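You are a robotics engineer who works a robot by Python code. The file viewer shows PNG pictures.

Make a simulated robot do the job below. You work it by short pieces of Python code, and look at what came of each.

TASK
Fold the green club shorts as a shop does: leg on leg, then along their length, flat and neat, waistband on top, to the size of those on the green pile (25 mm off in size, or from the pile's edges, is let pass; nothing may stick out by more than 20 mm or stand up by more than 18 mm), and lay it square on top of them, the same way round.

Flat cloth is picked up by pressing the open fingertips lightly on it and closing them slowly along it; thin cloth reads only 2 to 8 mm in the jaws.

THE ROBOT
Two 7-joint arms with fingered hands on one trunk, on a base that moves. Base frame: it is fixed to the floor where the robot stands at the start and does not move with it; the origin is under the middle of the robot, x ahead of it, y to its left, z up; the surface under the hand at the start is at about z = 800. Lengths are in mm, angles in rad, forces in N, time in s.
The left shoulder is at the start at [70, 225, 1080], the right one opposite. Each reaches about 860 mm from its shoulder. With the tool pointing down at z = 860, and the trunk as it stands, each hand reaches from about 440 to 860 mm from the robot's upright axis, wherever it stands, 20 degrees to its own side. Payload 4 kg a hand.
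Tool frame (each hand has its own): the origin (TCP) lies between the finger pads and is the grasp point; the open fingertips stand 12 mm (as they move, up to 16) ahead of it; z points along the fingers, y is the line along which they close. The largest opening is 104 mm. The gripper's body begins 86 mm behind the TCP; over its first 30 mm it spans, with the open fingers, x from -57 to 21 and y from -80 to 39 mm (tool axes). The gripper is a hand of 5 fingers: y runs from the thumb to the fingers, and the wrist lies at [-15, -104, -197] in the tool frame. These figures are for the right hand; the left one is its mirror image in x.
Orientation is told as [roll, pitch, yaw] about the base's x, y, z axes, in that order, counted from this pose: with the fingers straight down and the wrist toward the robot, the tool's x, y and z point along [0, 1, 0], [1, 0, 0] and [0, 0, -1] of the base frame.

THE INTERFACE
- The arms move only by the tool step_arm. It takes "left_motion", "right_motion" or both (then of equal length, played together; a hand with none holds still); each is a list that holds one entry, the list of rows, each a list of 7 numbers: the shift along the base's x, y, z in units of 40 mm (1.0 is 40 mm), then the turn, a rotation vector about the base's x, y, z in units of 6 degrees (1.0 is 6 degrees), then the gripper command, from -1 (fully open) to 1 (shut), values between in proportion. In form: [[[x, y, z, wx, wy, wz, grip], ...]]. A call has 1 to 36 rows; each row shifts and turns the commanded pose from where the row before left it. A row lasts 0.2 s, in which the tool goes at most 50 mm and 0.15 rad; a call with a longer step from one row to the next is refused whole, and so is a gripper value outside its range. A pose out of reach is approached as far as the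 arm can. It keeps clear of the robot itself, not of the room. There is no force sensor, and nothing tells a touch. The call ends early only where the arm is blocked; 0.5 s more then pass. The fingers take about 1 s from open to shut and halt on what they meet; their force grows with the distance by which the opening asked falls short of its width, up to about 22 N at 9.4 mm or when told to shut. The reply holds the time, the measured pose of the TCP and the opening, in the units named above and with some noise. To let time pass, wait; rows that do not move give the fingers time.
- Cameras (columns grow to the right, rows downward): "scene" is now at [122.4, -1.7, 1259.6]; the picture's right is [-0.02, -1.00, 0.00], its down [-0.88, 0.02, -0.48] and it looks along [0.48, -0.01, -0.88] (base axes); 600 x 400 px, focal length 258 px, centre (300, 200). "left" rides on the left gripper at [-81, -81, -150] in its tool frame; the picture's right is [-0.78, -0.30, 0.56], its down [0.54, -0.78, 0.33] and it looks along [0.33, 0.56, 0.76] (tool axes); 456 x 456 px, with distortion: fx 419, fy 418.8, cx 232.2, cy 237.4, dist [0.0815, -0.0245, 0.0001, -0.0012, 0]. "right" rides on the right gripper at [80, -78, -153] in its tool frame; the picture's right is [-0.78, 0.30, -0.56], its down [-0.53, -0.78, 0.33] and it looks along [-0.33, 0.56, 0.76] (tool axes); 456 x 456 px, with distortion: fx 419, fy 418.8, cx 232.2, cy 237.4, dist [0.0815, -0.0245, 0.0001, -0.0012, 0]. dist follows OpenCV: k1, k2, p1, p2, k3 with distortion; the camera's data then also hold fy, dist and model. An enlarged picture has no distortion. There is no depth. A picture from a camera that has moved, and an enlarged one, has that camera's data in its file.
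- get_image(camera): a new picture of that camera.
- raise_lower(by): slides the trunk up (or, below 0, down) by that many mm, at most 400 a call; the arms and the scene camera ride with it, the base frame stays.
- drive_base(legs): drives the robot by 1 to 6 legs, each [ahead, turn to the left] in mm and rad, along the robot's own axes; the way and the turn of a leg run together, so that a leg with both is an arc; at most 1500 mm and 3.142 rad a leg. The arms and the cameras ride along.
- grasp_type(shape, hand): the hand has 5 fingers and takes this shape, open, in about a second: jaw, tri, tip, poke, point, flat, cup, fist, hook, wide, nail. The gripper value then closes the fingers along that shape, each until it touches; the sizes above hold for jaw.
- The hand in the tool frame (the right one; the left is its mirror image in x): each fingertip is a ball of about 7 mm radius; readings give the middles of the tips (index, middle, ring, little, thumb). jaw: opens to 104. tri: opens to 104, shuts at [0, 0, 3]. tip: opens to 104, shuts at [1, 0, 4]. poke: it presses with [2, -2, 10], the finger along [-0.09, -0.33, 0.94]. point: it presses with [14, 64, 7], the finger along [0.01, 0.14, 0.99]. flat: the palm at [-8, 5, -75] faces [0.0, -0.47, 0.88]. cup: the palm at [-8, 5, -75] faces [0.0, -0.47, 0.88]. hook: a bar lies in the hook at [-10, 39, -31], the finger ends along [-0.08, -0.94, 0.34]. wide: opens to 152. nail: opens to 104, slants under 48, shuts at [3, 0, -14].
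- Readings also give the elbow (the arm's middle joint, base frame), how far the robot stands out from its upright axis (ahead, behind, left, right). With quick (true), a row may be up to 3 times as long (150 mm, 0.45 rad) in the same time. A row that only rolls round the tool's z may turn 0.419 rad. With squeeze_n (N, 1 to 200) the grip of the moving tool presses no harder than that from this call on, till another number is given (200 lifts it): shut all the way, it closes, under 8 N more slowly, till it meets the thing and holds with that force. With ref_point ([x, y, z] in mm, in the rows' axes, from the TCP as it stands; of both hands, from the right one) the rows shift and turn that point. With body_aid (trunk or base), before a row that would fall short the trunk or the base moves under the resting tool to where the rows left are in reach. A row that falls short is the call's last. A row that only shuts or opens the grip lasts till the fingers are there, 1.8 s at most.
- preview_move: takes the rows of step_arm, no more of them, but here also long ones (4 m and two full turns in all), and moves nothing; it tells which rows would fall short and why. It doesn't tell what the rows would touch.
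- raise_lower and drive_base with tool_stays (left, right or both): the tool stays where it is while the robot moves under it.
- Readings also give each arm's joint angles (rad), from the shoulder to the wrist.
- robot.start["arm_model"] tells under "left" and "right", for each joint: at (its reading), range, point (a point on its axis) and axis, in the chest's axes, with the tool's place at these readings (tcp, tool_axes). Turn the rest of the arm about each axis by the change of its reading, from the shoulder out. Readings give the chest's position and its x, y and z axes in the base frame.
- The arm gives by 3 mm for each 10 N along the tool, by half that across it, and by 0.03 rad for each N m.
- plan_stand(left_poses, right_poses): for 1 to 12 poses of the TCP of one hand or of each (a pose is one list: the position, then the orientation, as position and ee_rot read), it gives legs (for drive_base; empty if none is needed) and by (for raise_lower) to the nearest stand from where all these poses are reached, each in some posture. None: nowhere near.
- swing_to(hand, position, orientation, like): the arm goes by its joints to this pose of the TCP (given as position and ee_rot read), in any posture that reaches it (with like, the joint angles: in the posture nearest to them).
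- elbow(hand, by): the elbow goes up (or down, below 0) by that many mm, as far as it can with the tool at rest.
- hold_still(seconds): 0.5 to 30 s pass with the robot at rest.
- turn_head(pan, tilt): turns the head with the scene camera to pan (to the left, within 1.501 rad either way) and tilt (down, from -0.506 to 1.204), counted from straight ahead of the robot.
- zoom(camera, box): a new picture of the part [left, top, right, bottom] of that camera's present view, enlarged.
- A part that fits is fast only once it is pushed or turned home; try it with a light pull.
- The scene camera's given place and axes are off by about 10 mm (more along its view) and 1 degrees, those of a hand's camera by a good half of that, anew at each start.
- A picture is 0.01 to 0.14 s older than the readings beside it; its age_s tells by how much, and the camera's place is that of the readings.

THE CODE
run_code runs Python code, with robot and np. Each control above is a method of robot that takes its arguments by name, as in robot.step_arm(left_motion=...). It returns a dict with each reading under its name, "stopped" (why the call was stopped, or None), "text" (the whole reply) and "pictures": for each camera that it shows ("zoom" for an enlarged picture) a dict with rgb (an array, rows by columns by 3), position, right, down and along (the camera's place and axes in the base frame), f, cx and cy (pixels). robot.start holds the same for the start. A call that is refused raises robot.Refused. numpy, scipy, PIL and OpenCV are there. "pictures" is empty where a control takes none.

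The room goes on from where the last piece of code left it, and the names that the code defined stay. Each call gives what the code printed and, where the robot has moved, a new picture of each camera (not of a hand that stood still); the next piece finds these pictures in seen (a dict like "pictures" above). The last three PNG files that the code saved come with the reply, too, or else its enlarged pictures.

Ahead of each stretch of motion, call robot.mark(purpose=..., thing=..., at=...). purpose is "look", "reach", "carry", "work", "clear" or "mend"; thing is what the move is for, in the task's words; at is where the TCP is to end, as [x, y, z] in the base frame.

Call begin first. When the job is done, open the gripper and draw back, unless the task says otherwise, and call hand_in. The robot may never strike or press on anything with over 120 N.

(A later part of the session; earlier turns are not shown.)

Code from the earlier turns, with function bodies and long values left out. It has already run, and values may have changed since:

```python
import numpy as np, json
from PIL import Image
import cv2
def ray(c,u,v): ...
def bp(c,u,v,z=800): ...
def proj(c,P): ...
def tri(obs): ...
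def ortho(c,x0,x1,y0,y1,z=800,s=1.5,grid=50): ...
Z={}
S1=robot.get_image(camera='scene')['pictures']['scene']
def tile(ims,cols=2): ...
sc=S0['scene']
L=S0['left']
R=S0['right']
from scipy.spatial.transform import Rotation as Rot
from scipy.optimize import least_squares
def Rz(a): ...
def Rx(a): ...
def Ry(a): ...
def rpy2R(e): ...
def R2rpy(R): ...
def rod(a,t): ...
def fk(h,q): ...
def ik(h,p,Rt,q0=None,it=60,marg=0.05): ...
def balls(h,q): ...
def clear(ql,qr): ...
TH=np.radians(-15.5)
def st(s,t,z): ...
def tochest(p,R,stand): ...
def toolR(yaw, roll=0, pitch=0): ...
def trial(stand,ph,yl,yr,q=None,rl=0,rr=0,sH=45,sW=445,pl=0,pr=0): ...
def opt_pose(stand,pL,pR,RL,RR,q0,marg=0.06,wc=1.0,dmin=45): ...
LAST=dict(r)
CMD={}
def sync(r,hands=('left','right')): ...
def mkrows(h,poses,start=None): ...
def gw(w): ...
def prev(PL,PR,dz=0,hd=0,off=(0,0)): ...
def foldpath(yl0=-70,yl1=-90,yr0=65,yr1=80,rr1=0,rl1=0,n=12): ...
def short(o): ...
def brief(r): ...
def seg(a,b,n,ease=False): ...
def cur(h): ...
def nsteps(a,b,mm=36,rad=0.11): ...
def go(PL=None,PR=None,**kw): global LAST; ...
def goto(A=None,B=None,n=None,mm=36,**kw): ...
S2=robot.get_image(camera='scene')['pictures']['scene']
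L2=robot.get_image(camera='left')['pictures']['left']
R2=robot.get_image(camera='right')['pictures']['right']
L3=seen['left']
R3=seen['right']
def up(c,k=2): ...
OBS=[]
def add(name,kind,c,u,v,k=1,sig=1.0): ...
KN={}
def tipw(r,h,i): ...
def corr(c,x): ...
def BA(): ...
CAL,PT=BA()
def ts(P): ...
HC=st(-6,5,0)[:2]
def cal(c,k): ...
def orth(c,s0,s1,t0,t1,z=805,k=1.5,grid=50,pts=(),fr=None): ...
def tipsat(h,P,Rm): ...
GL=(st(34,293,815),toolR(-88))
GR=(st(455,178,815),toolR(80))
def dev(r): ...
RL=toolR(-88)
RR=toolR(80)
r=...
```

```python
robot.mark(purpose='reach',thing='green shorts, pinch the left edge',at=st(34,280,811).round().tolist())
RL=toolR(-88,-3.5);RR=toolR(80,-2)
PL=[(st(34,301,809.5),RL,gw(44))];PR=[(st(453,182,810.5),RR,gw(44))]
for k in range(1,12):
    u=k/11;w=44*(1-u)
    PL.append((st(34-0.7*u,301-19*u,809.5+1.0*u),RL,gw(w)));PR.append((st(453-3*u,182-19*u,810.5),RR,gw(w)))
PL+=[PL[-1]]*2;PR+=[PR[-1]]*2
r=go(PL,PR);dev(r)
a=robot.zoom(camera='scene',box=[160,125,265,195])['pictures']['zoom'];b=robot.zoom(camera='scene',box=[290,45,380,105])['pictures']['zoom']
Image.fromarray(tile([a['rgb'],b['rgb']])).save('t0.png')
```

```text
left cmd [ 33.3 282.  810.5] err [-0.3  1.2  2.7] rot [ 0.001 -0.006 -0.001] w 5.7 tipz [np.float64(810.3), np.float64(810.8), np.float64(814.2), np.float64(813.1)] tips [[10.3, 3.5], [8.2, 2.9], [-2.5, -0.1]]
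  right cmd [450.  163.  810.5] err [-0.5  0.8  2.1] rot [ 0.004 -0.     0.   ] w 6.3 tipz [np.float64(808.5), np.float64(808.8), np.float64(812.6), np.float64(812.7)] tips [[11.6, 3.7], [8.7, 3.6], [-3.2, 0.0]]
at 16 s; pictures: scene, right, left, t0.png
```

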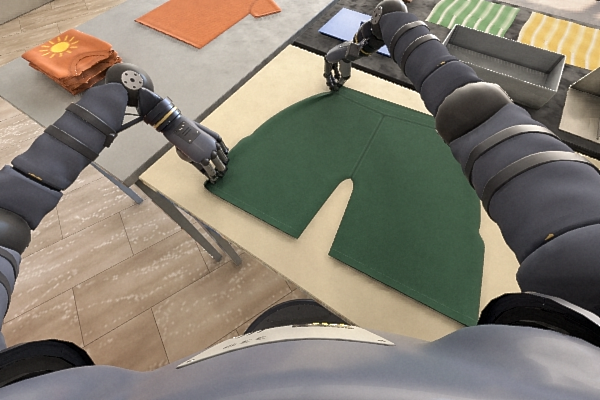

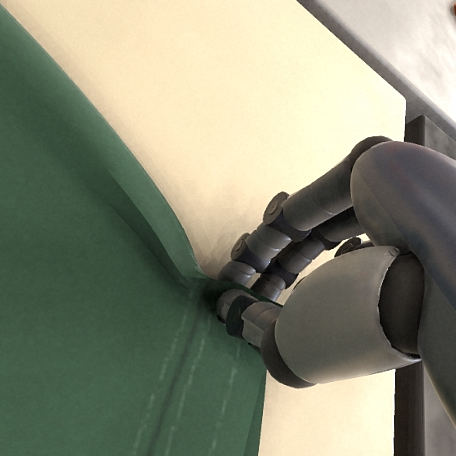

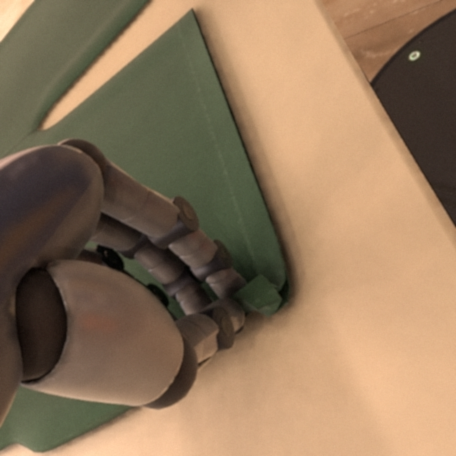

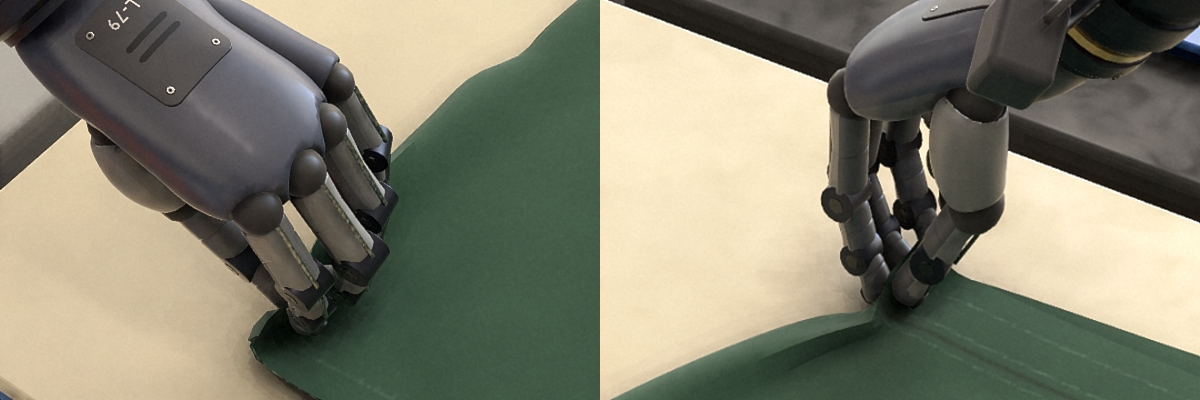

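```python
def arcL(ph):
    a=np.radians(ph);u=ph/180
    return (st(33.5,279*np.cos(a)-2*u,812+256*np.sin(a)+14*u),toolR(-88-2*u,-3.5*(1-2*u)),1)
def arcR(ph):
    a=np.radians(ph);u=ph/180
    return (st(450,161*np.cos(a)-2*u,812+146*np.sin(a)+16*u),toolR(80+6*u,-2+22*u),1)
ph=[2,5,9,14,19,25,31,37,43,49,55,61,67,73,79,84,88,90]
PL=[arcL(p) for p in ph];PR=[arcR(p) for p in ph]
o=prev(PL,PR);print(short(o))
if 'every row' in o['text']:
    robot.mark(purpose='work',thing='green shorts, fold left leg onto right leg',at=PL[-1][0].round().tolist())
    r=go(PL,PR);dev(r);brief(r)
```

```text
every row is in reach
  left cmd [ 3.350e+01 -1.000e+00  1.075e+03] err [ 0.1 -0.1  0.1] rot [-0.003  0.003 -0.002] w 0.0 tipz [np.float64(1071.7), np.float64(1070.2), np.float64(1074.6), np.float64(1075.0)] tips [[10.0, 3.4], [5.8, 4.9], [0.7, 0.1]]
  right cmd [450.  -1. 966.] err [-0.1  0.4  0. ] rot [ 0.003 -0.001 -0.002] w 3.0 tipz [np.float64(963.0), np.float64(962.8), np.float64(966.7), np.float64(966.0)] tips [[11.3, 4.9], [7.9, 4.3], [-2.3, -0.4]]
t 20.4 stop None base [-0.4, -1.7, 0.337] chest [0.5, -0.3, 1129.0]
  left [314.6, 42.4, 1075.1] [-0.002, -0.004, -1.826] w 0.0 tips [[-3.3, 10.0, 3.4], [11.8, 5.8, 4.9], [28.7, 0.8, 0.4], [43.0, 2.8, -12.0], [3.1, 0.7, 0.1]] q [1.436, 0.19, -0.956, 1.913, 1.915, -1.573, -0.374] el [284.0, 387.0, 1096.0]
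  right [715.9, -68.4, 966.0] [0.019, -0.159, 1.175] w 3.0 tips [[3.8, 11.3, 4.9], [-10.4, 7.9, 4.3], [-28.1, 3.8, -0.6], [-41.6, 4.9, -11.6], [0.7, -2.3, -0.4]] q [1.068, 0.768, -0.581, 1.257, 1.475, -1.349, -0.602] el [423.0, -325.0, 1026.0]
at 20 s; pictures: scene, right, left
```

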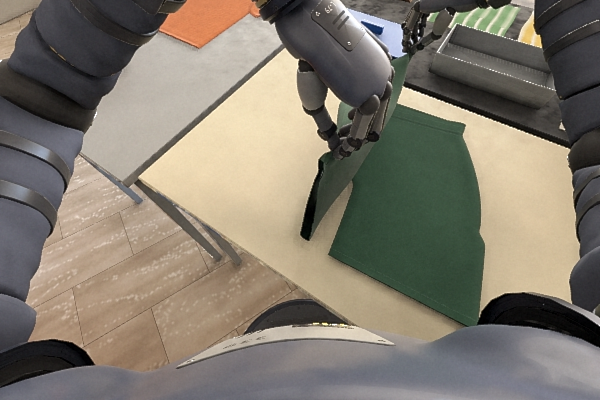

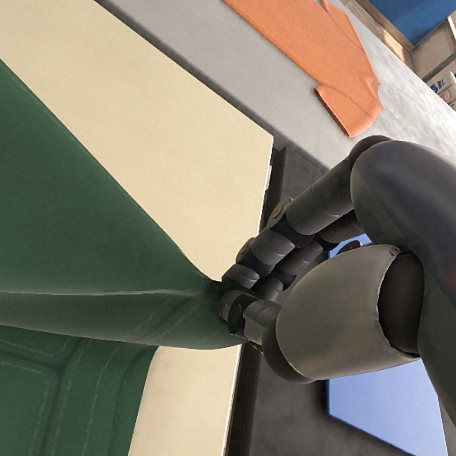

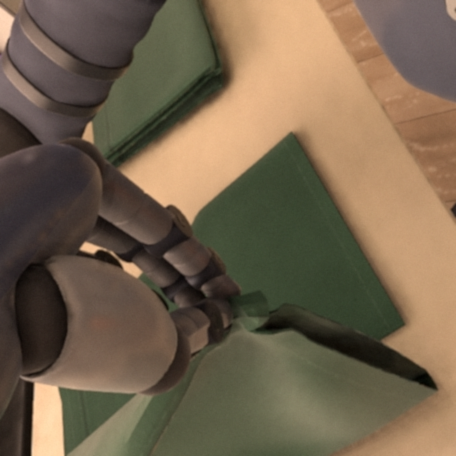

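```python
np.set_printoptions(suppress=True,linewidth=200)
S4=seen['scene'];L4=seen['left'];R4=seen['right']
def prevS(PL,PR,stand):
    # stand = x,y,heading,chest z that is to be tried
    x,y,h0=LAST['robot x, y, heading'];z0=LAST['chest position'][2];D=Rz(h0-stand[2])
    def T(ps): return [(D@(P-[stand[0],stand[1],stand[3]])+[x,y,z0],D@Rn,g) for P,Rn,g in ps]
    kw={}
    if PL:kw['left_motion']=mkrows('left',T(PL))
    if PR:kw['right_motion']=mkrows('right',T(PR))
    return robot.preview_move(**kw)
ph=list(range(90,181,10))
PL=[arcL(p) for p in ph];PR=[arcR(p) for p in ph]
PL+=[(st(33.5,-300,824),PL[-1][1],0.4),(st(33.5,-315,870),PL[-1][1],0.4)];PR+=[(st(450,-185,826),PR[-1][1],0.4),(st(450,-205,870),PR[-1][1],0.4)]
for hd,back in [(19.3,0),(10,0),(7,0),(10,30),(7,30),(7,50),(4,30),(10,60)]:
    hm=np.radians((19.3+hd)/2)
    print(hd,back,short(prevS(PL,PR,(-back*np.cos(hm),-back*np.sin(hm),np.radians(hd),1130))))
Image.fromarray(orth(cal(L4,'left'),-60,420,-850,100,z=830,k=1.4)).save('t0.png')
```

```text
19.3 0 left hand would fall short: row 8, 9, 10, 11, 12 (row 8: the arm would meet the robot's body; short by 39.0 mm and 0.0 rad; no clear posture reaches the last pose from he
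10 0 left hand would fall short: row 11, 12 (row 11: the arm would meet the robot's body; short by 10.0 mm and 0.0 rad; no clear posture reaches the last pose from here; it do
7 0 left hand would fall short: row 12 (row 12: the arm would meet the robot's body; short by 36.0 mm and 0.0 rad; no clear posture reaches the last pose from here; it does w
10 30 left hand would fall short: row 12 (row 12: the arm would meet the robot's body; short by 48.0 mm and 0.0 rad; no clear posture reaches the last pose from here; it does w
7 30 every row is in reach
7 50 every row is in reach
4 30 every row is in reach
10 60 every row is in reach
at 22 s; pictures: scene, t0.png
```

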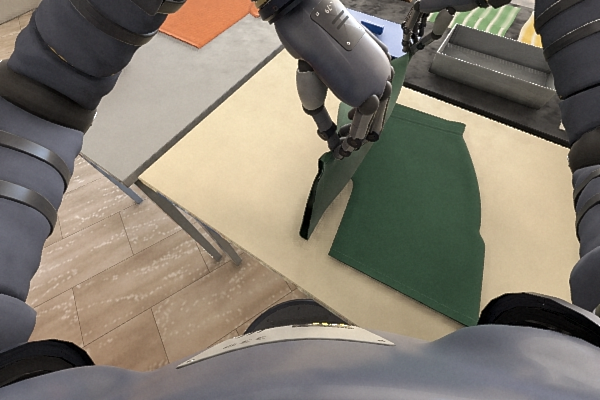

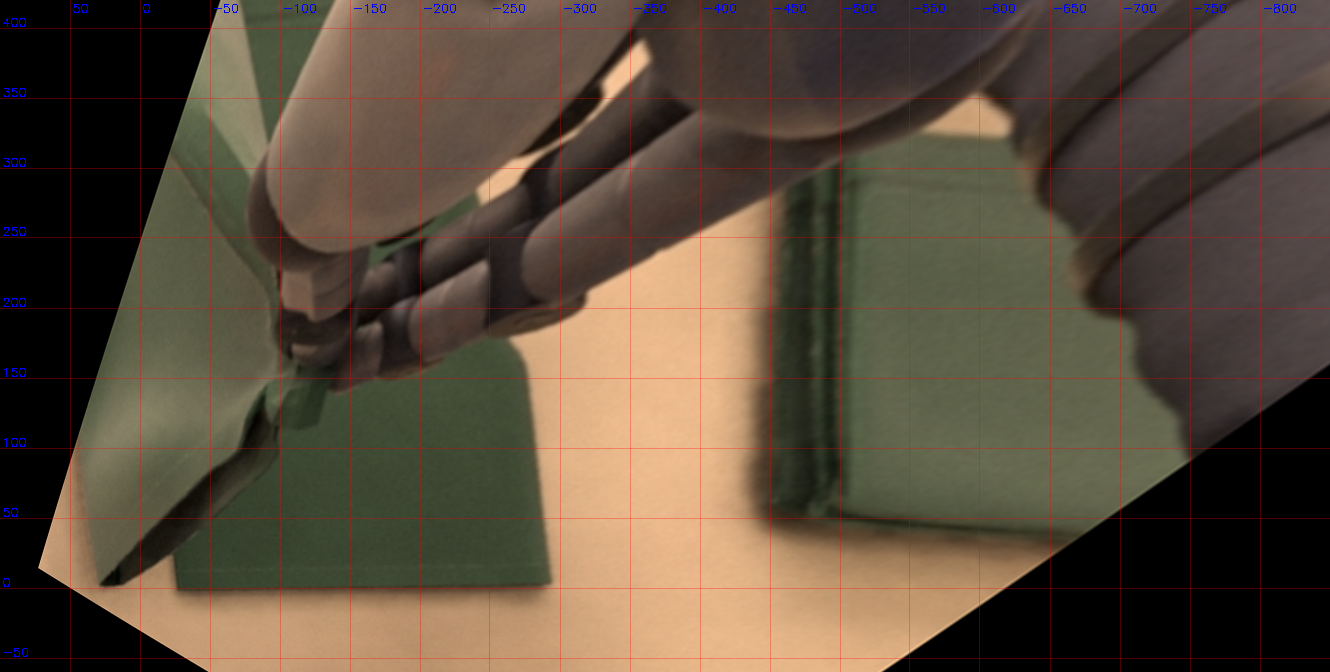

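```python
robot.mark(purpose='work',thing='green shorts, fold left leg onto right leg',at=arcL(180)[0].round().tolist())
r=robot.drive_base(legs=[[-45,-0.225]],tool_stays='both');LAST=r;brief(r);dev(r);sync(r)
ph=[93,98,104,110,116,122,128,134,140,146,152,158,163,167,170]
PL=[arcL(p) for p in ph];PR=[arcR(p) for p in ph]
o=prev(PL+[arcL(180)],PR+[arcR(180)]);print(short(o))
if 'every row' in o['text']:
    r=go(PL,PR);dev(r);brief(r)
```

```text
t 25.4 stop None base [-46.3, -9.1, 0.102] chest [-43.3, -10.0, 1129.0]
  left [315.6, 39.6, 1075.6] [-0.003, 0.0, -1.838] w 0.0 tips [[-3.3, 10.0, 3.4], [11.8, 5.8, 4.9], [28.7, 0.8, 0.4], [43.0, 2.8, -12.0], [3.1, 0.7, 0.1]] q [1.391, 0.436, -0.869, 1.953, 1.922, -1.613, -0.358] el [292.0, 377.0, 1087.0]
  right [715.8, -75.6, 966.3] [0.021, -0.157, 1.166] w 3.0 tips [[3.8, 11.3, 4.9], [-10.4, 7.9, 4.3], [-28.1, 3.8, -0.6], [-41.6, 4.9, -11.6], [0.7, -2.3, -0.4]] q [1.422, 0.211, -0.682, 0.461, 1.396, -1.33, -0.984] el [377.0, -251.0, 1096.0]
  left cmd [  33.5   -1.  1075. ] err [ 1.8 -2.5  0.6] rot [ 0.001  0.003 -0.014] w 0.0 tipz [np.float64(1072.2), np.float64(1070.7), np.float64(1075.1), np.float64(1075.5)] tips [[10.0, 3.4], [5.8, 4.9], [0.7, 0.1]]
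  right cmd [450.  -1. 966.] err [ 1.7 -6.6  0.3] rot [ 0.002  0.001 -0.01 ] w 3.0 tipz [np.float64(963.3), np.float64(963.1), np.float64(966.9), np.float64(966.3)] tips [[11.3, 4.9], [7.9, 4.3], [-2.3, -0.4]]
every row is in reach
  left cmd [  33.5 -276.7  869.7] err [-0.6  0.2 -0.1] rot [ 0.001 -0.002  0.003] w 0.0 tipz [np.float64(865.6), np.float64(864.4), np.float64(869.2), np.float64(869.5)] tips [[10.0, 3.4], [5.8, 4.9], [0.7, 0.1]]
  right cmd [ 450.  -160.4  852.5] err [ 0.1 -0.3  0. ] rot [-0.005  0.002 -0.   ] w 3.0 tipz [np.float64(851.5), np.float64(850.7), np.float64(853.6), np.float64(852.2)] tips [[11.3, 4.9], [7.9, 4.3], [-2.3, -0.4]]
t 28.9 stop None base [-46.3, -9.1, 0.104] chest [-43.4, -10.0, 1128.8]
  left [240.4, -222.8, 869.6] [0.002, 0.056, -1.836] w 0.0 tips [[-3.3, 10.0, 3.4], [11.8, 5.8, 4.9], [28.7, 0.8, 0.4], [43.0, 2.8, -12.0], [3.1, 0.7, 0.1]] q [1.347, -0.19, -1.578, 1.691, 1.395, -1.042, -0.072] el [322.0, 171.0, 1058.0]
  right [673.3, -222.7, 852.5] [0.026, -0.321, 1.22] w 3.0 tips [[3.8, 11.3, 4.9], [-10.4, 7.9, 4.3], [-28.1, 3.8, -0.6], [-41.6, 4.9, -11.6], [0.7, -2.3, -0.4]] q [1.063, 0.508, -0.464, 0.642, 1.587, -1.386, -1.332] el [327.0, -352.0, 1002.0]
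at 29 s; pictures: scene, right, left
```

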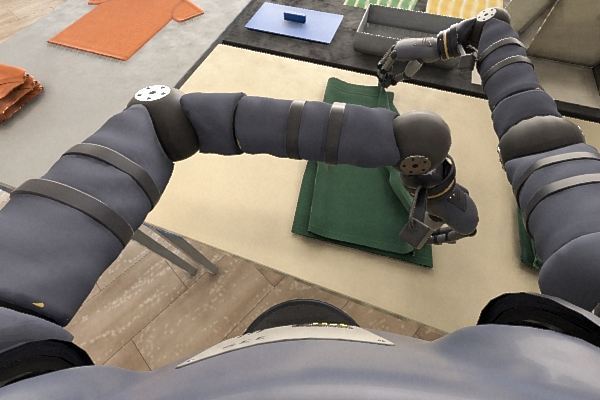

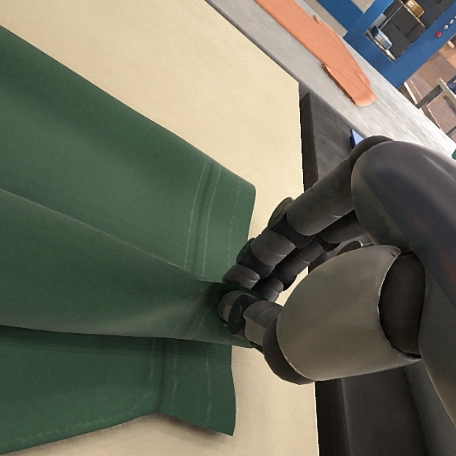

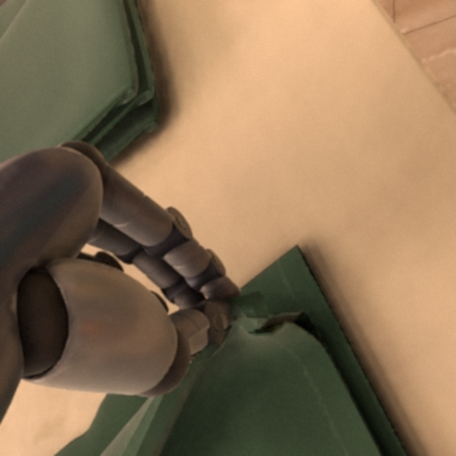

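```python
S5=seen['scene'];L5=seen['left'];R5=seen['right']
def zoom(box,cam='scene'): return robot.zoom(camera=cam,box=box)['pictures']['zoom']
a=zoom([280,170,445,280]);b=zoom([310,55,430,135])
Image.fromarray(tile([up(a,1.3),up(b,1.3)])).save('t0.png')
Image.fromarray(tile([orth(cal(S5,'scene'),-60,540,-380,100,z=808,k=1.5),orth(cal(R5,'right'),300,540,-260,60,z=812,k=2.2)])).save('t1.png')
```

```text
at 30 s; pictures: t0.png, t1.png
```

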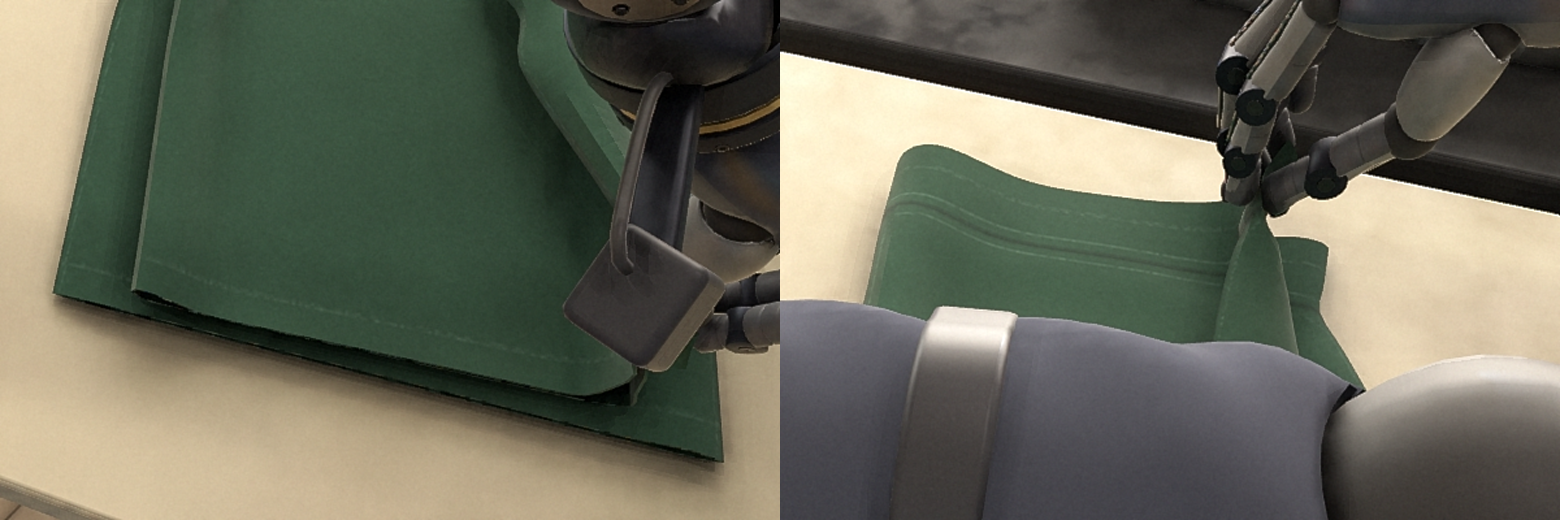

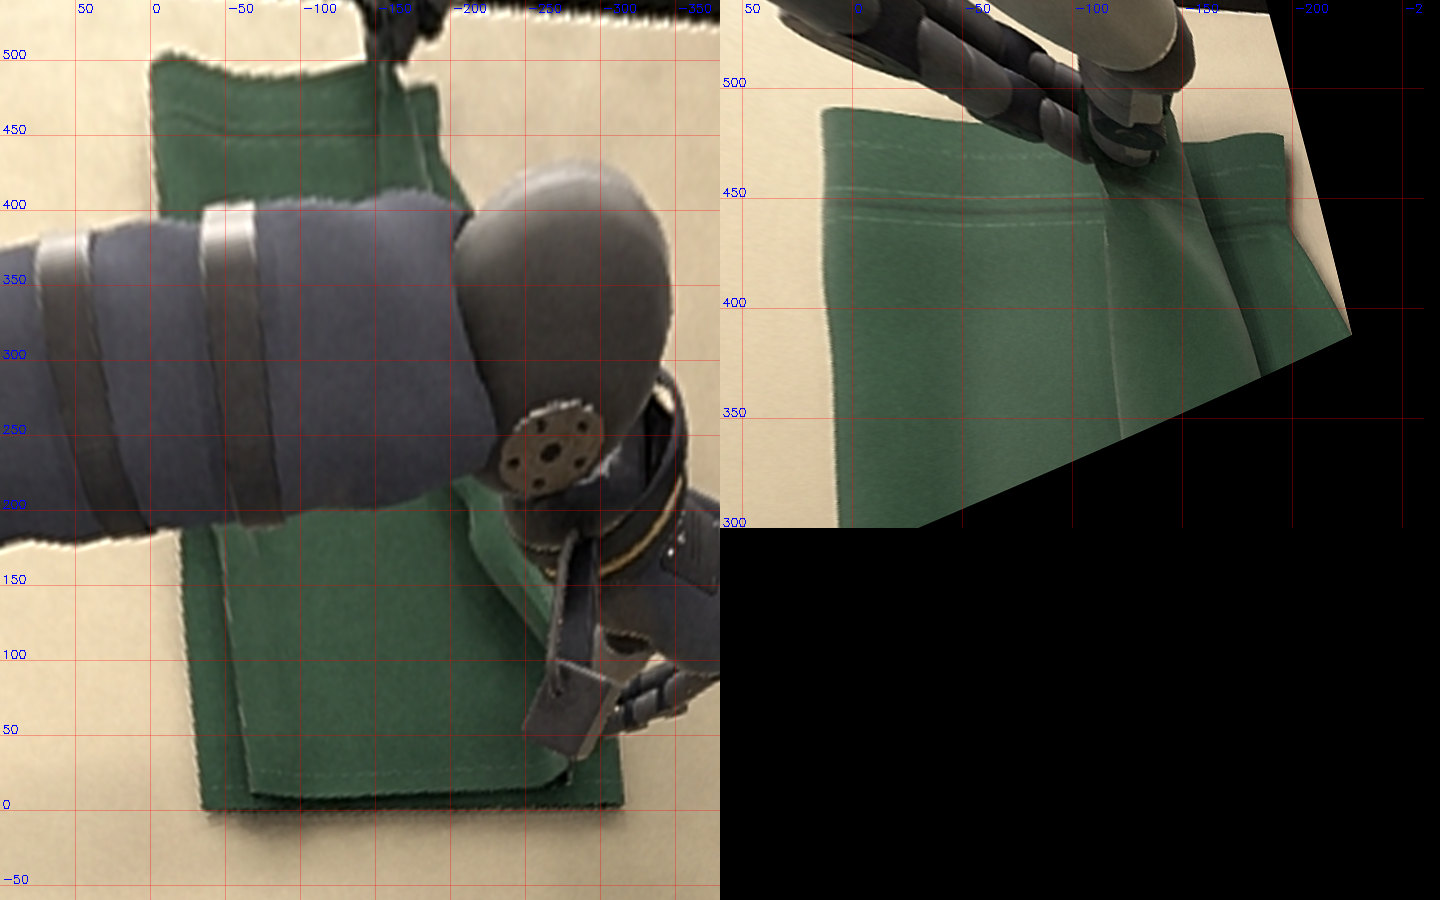

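```python
def oL(u): return toolR(-90,3.5*u)
def oR(u): return toolR(84+2*u,12+8*u)
def pl(t,z,u,s=32): return (st(s,t,z),oL(u),1)
def pr(t,z,u,s=450): return (st(s,t,z),oR(u),1)
UL=[pl(-150,1005,0.5),pl(-22,1072,0)];UR=[pr(-100,922,0.5),pr(-28,960,0)]
PL=seg(cur('left'),UL[0],6)+seg(UL[0],UL[1],5)+[UL[1]]*2;PR=seg(cur('right'),UR[0],6)+seg(UR[0],UR[1],5)+[UR[1]]*2
DL=[pl(-48,1050,0.1),pl(-190,908,0.8)];DR=[pr(-42,950,0.1),pr(-128,875,0.8)]
PL+=seg(UL[1],DL[0],3)+seg(DL[0],DL[1],9);PR+=seg(UR[1],DR[0],3)+seg(DR[0],DR[1],9)
print([round(np.linalg.norm(a[0]-b[0])) for a,b in zip(PL,PR)])
o=prev(PL,PR);print(short(o))
if 'every row' in o['text']:
    robot.mark(purpose='mend',thing='green shorts, lay the left leg again',at=PL[-1][0].round().tolist())
    r=go(PL,PR);dev(r)
    S6=robot.get_image(camera='scene')['pictures']['scene'];a=zoom([280,170,445,280]);b=zoom([310,55,430,135])
    Image.fromarray(tile([up(a,1.3),up(b,1.3)])).save('t0.png')
    Image.fromarray(orth(cal(S6,'scene'),-60,540,-380,100,z=808,k=1.5)).save('t1.png')
```

```text
[431, 429, 428, 428, 428, 429, 429, 429, 430, 431, 433, 433, 433, 432, 431, 430, 428, 427, 426, 425, 424, 424, 424, 424, 424]
every row is in reach
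  left cmd [  32. -190.  908.] err [-0.2  0.1 -0.1] rot [-0.004  0.003  0.   ] w 0.0 tipz [np.float64(904.1), np.float64(903.8), np.float64(907.4), np.float64(907.8)] tips [[10.0, 3.4], [7.0, 3.8], [0.7, 0.1]]
  right cmd [ 450. -128.  875.] err [-0.8  0.8  0.4] rot [-0.002 -0.001 -0.003] w 3.0 tipz [np.float64(874.4), np.float64(873.6), np.float64(876.5), np.float64(875.1)] tips [[11.3, 4.9], [7.9, 4.3], [-2.3, -0.4]]
at 35 s; pictures: scene, right, left, t0.png, t1.png
```

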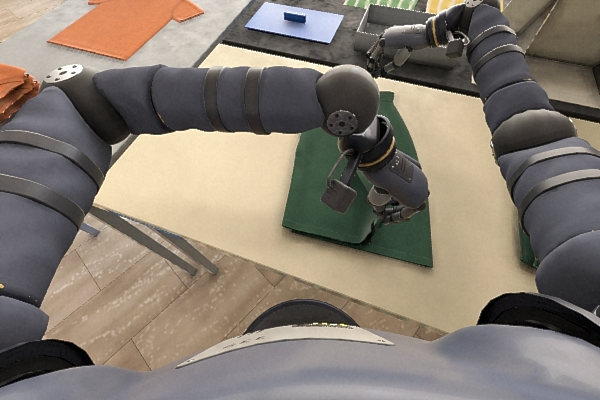

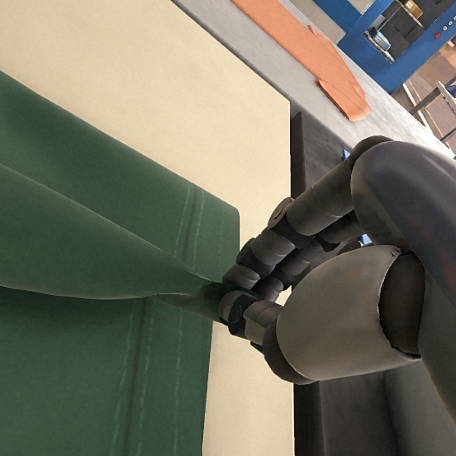

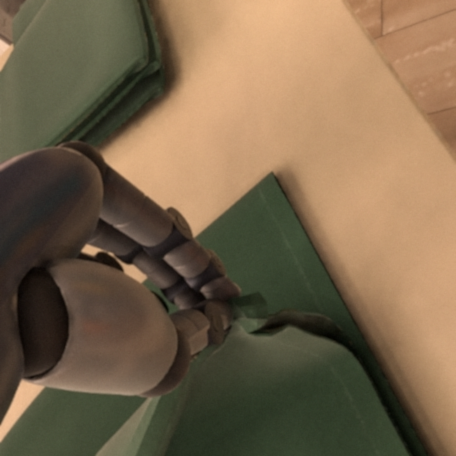

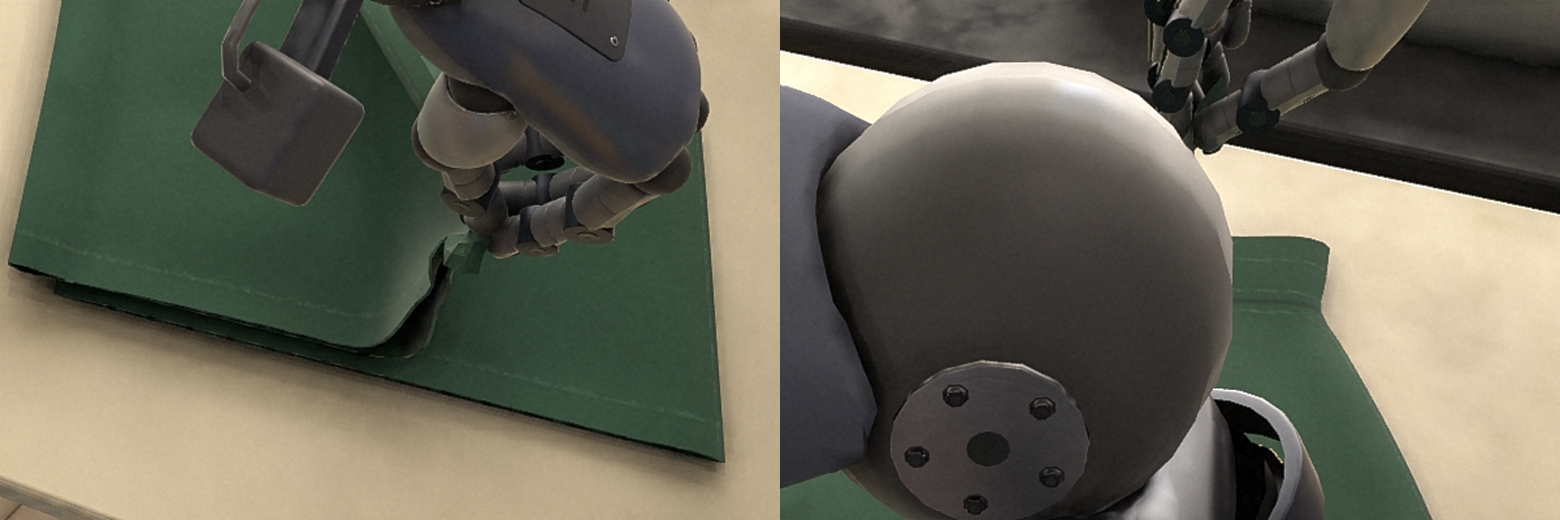

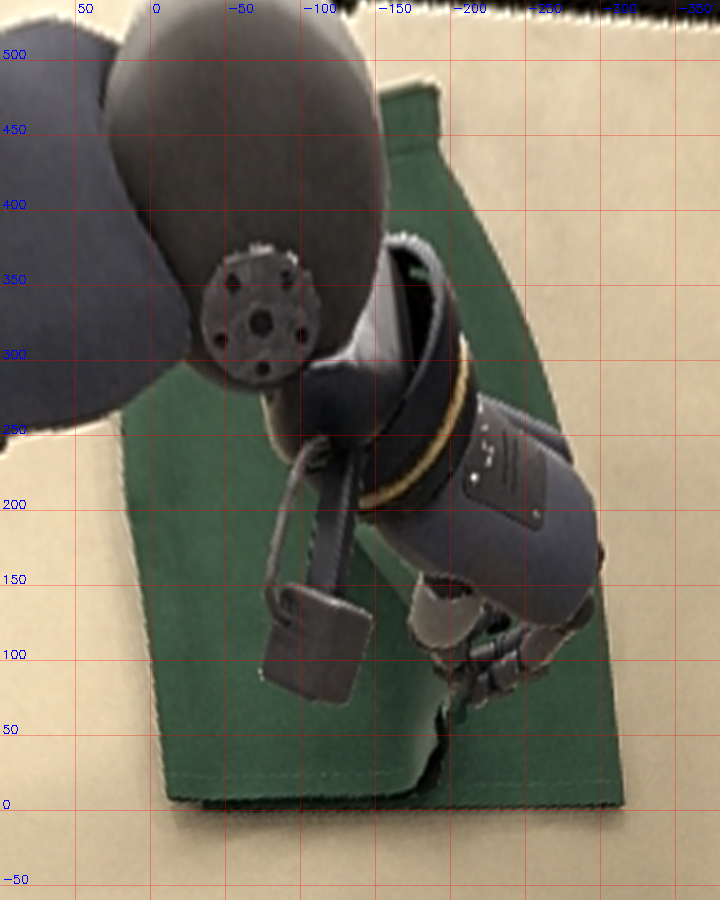

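```python
robot.mark(purpose='work',thing='green shorts, fold left leg onto right leg',at=st(29,-255,835).round().tolist())
A=pl(-243,858,1,29);B=pr(-156,848,1)
r=go(seg(cur('left'),A,6,True),seg(cur('right'),B,6,True));dev(r)
def look1():
    global S6
    S6=robot.get_image(camera='scene')['pictures']['scene'];a=zoom([280,170,445,280]);b=zoom([310,55,430,135])
    Image.fromarray(tile([up(a,1.3),up(b,1.3)])).save('t0.png')
    Image.fromarray(tile([orth(cal(S6,'scene'),-60,540,-380,100,z=808,k=1.5),orth(cal(robot.get_image(camera='right')['pictures']['right'],'right'),300,540,-260,60,z=812,k=2.2)])).save('t1.png')
look1()
```

```text
left cmd [  29. -243.  858.] err [-0.5 -0.6 -0.2] rot [-0.003  0.001  0.001] w 0.0 tipz [np.float64(853.8), np.float64(853.6), np.float64(857.4), np.float64(857.7)] tips [[10.0, 3.4], [7.0, 3.8], [0.7, 0.1]]
  right cmd [ 450. -156.  848.] err [-0.6 -0.   0.7] rot [-0.006  0.003 -0.003] w 3.0 tipz [np.float64(848.0), np.float64(847.0), np.float64(849.9), np.float64(848.3)] tips [[11.3, 4.9], [7.9, 4.3], [-2.3, -0.4]]
at 37 s; pictures: scene, right, left, t0.png, t1.png
```

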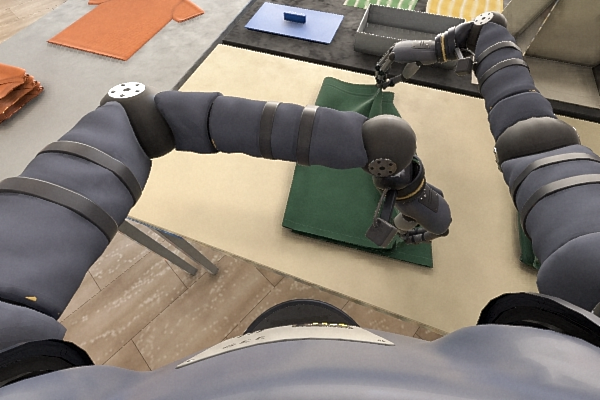

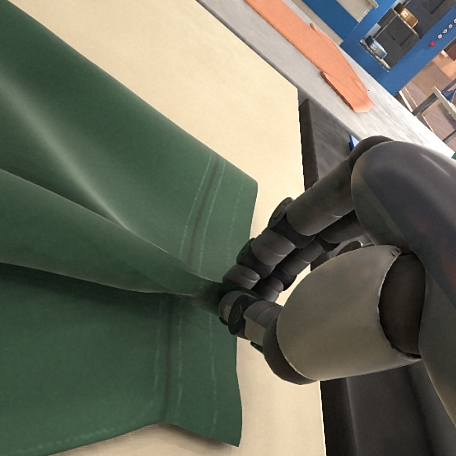

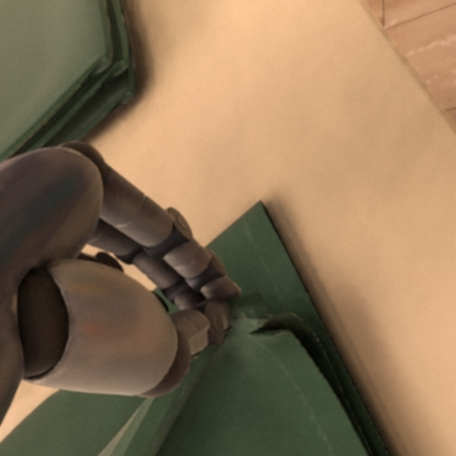

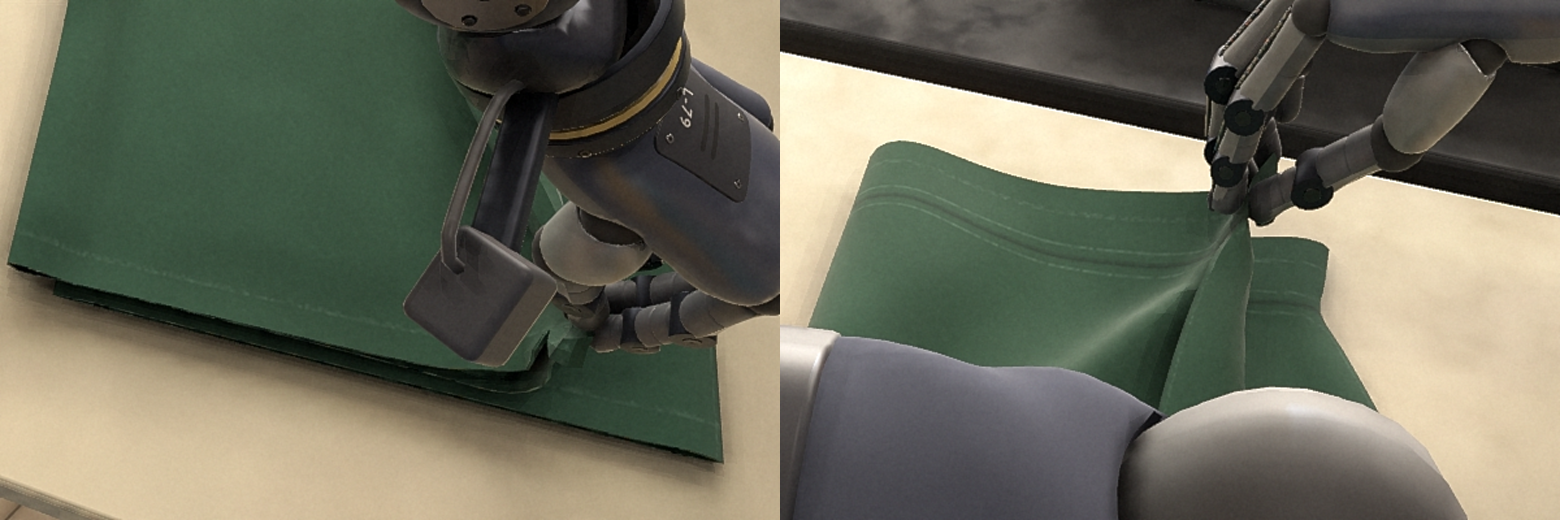

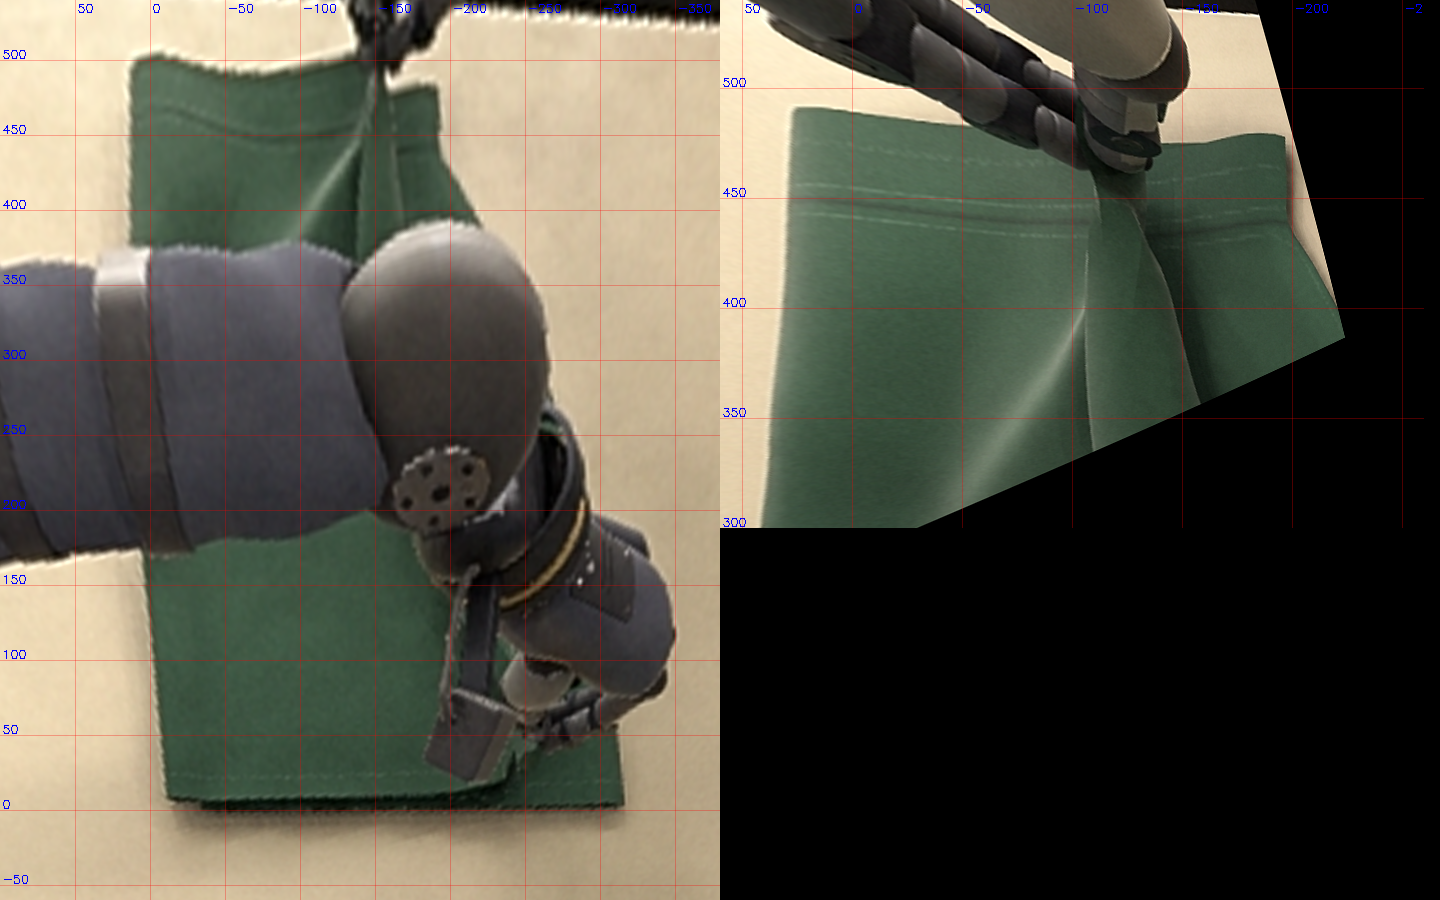

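```python
A=pl(-274,838,1,29);B=pr(-173,836,1,448)
r=go(seg(cur('left'),A,5,True),seg(cur('right'),B,5,True));dev(r);look1()
```

```text
left cmd [  29. -274.  838.] err [-0.5  0.3  0.7] rot [-0.003  0.001  0.   ] w 0.0 tipz [np.float64(834.7), np.float64(834.5), np.float64(838.3), np.float64(838.6)] tips [[10.0, 3.4], [7.0, 3.8], [0.7, 0.1]]
  right cmd [ 448. -173.  836.] err [-0.2  0.7  0.1] rot [ 0.002  0.004 -0.   ] w 3.0 tipz [np.float64(835.5), np.float64(834.5), np.float64(837.2), np.float64(835.7)] tips [[11.3, 4.9], [7.9, 4.3], [-2.3, -0.4]]
at 39 s; pictures: scene, right, left, t0.png, t1.png
```

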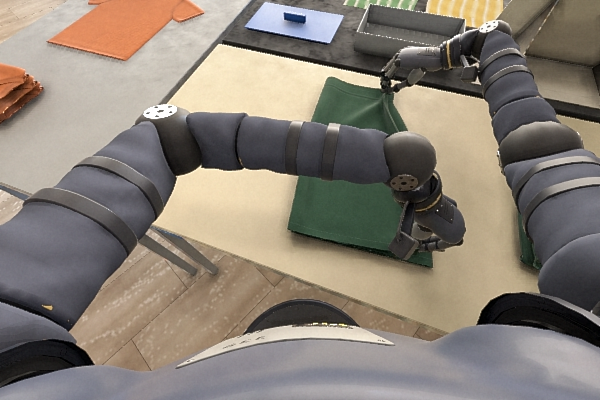

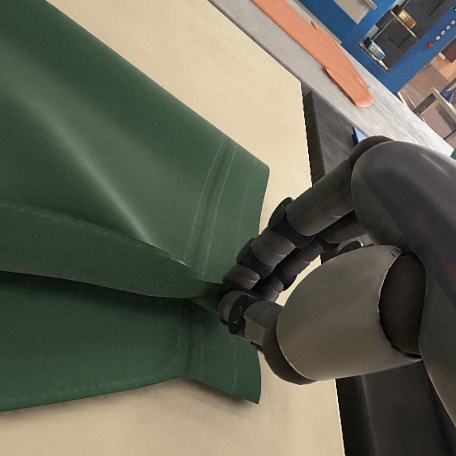

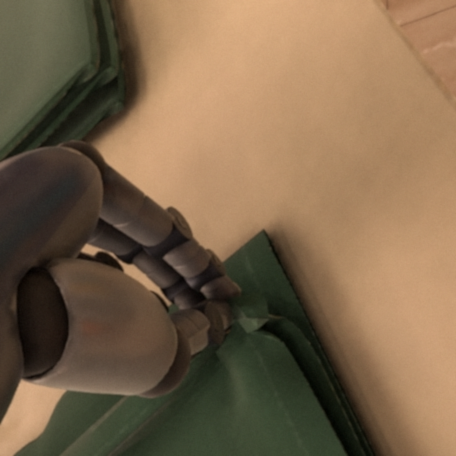

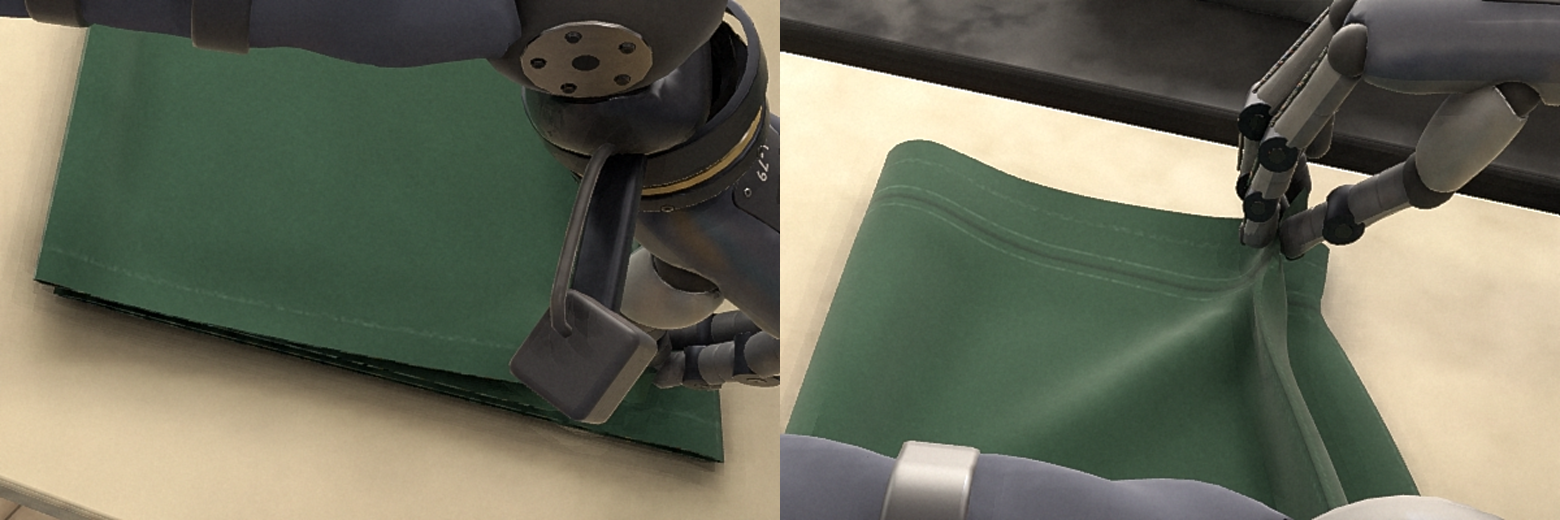

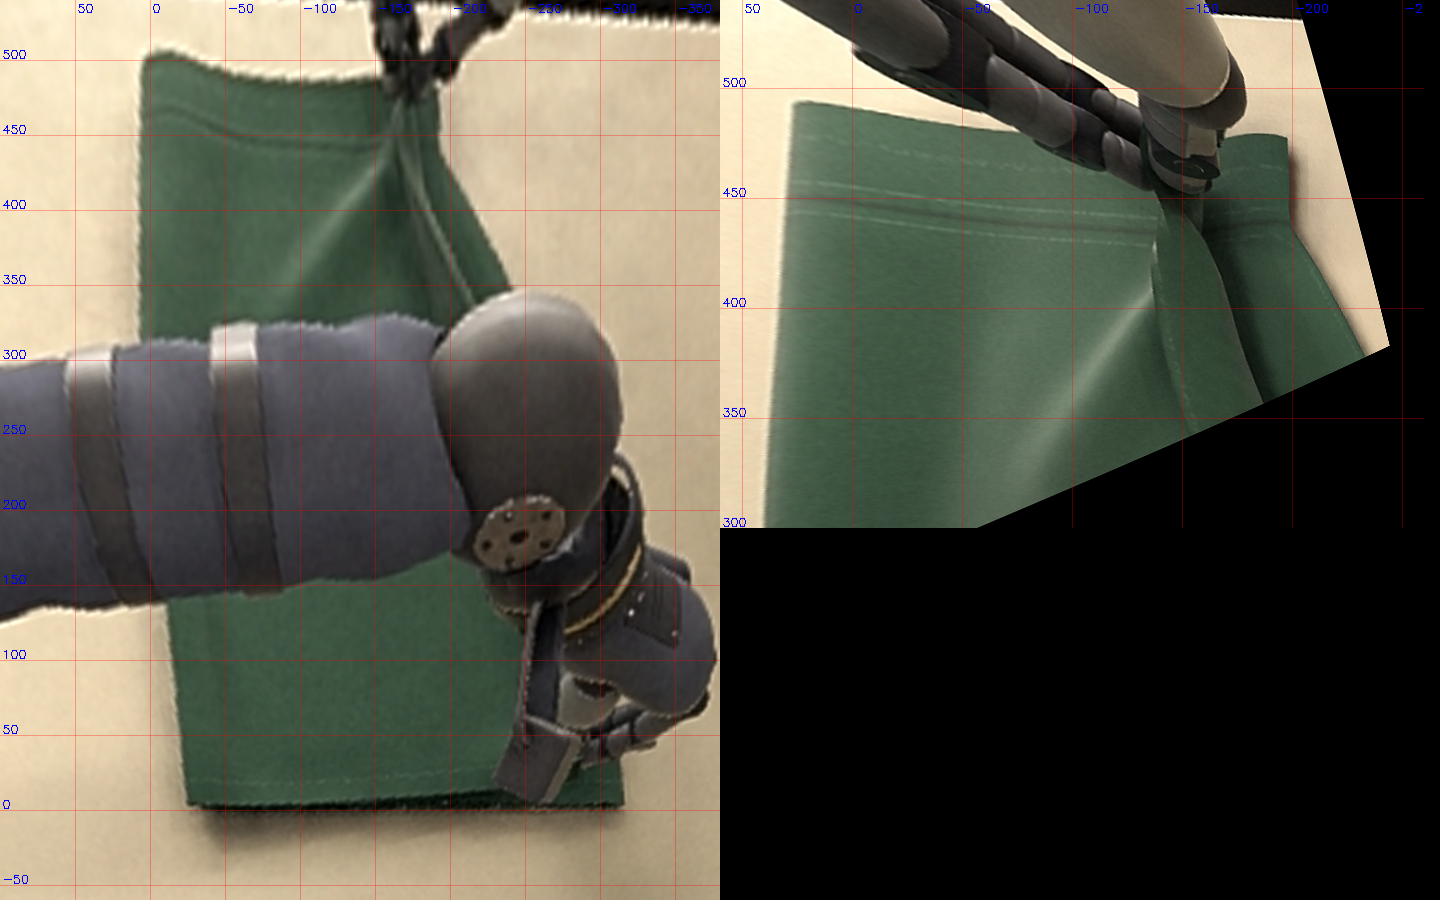

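```python
A=pl(-286,832,1,28);B=pr(-184,832,1,448)
r=go(seg(cur('left'),A,3,True),seg(cur('right'),B,3,True));dev(r);look1()
```

```text
left cmd [  28. -286.  832.] err [0.1 0.1 0. ] rot [-0.003  0.001  0.   ] w 0.0 tipz [np.float64(828.0), np.float64(827.8), np.float64(831.6), np.float64(831.9)] tips [[10.0, 3.4], [7.0, 3.8], [0.7, 0.1]]
  right cmd [ 448. -184.  832.] err [-0.5  0.4  0.7] rot [ 0.002  0.002 -0.001] w 3.0 tipz [np.float64(832.1), np.float64(831.1), np.float64(833.8), np.float64(832.3)] tips [[11.3, 4.9], [7.9, 4.3], [-2.3, -0.4]]
at 40 s; pictures: scene, right, left, t0.png, t1.png
```

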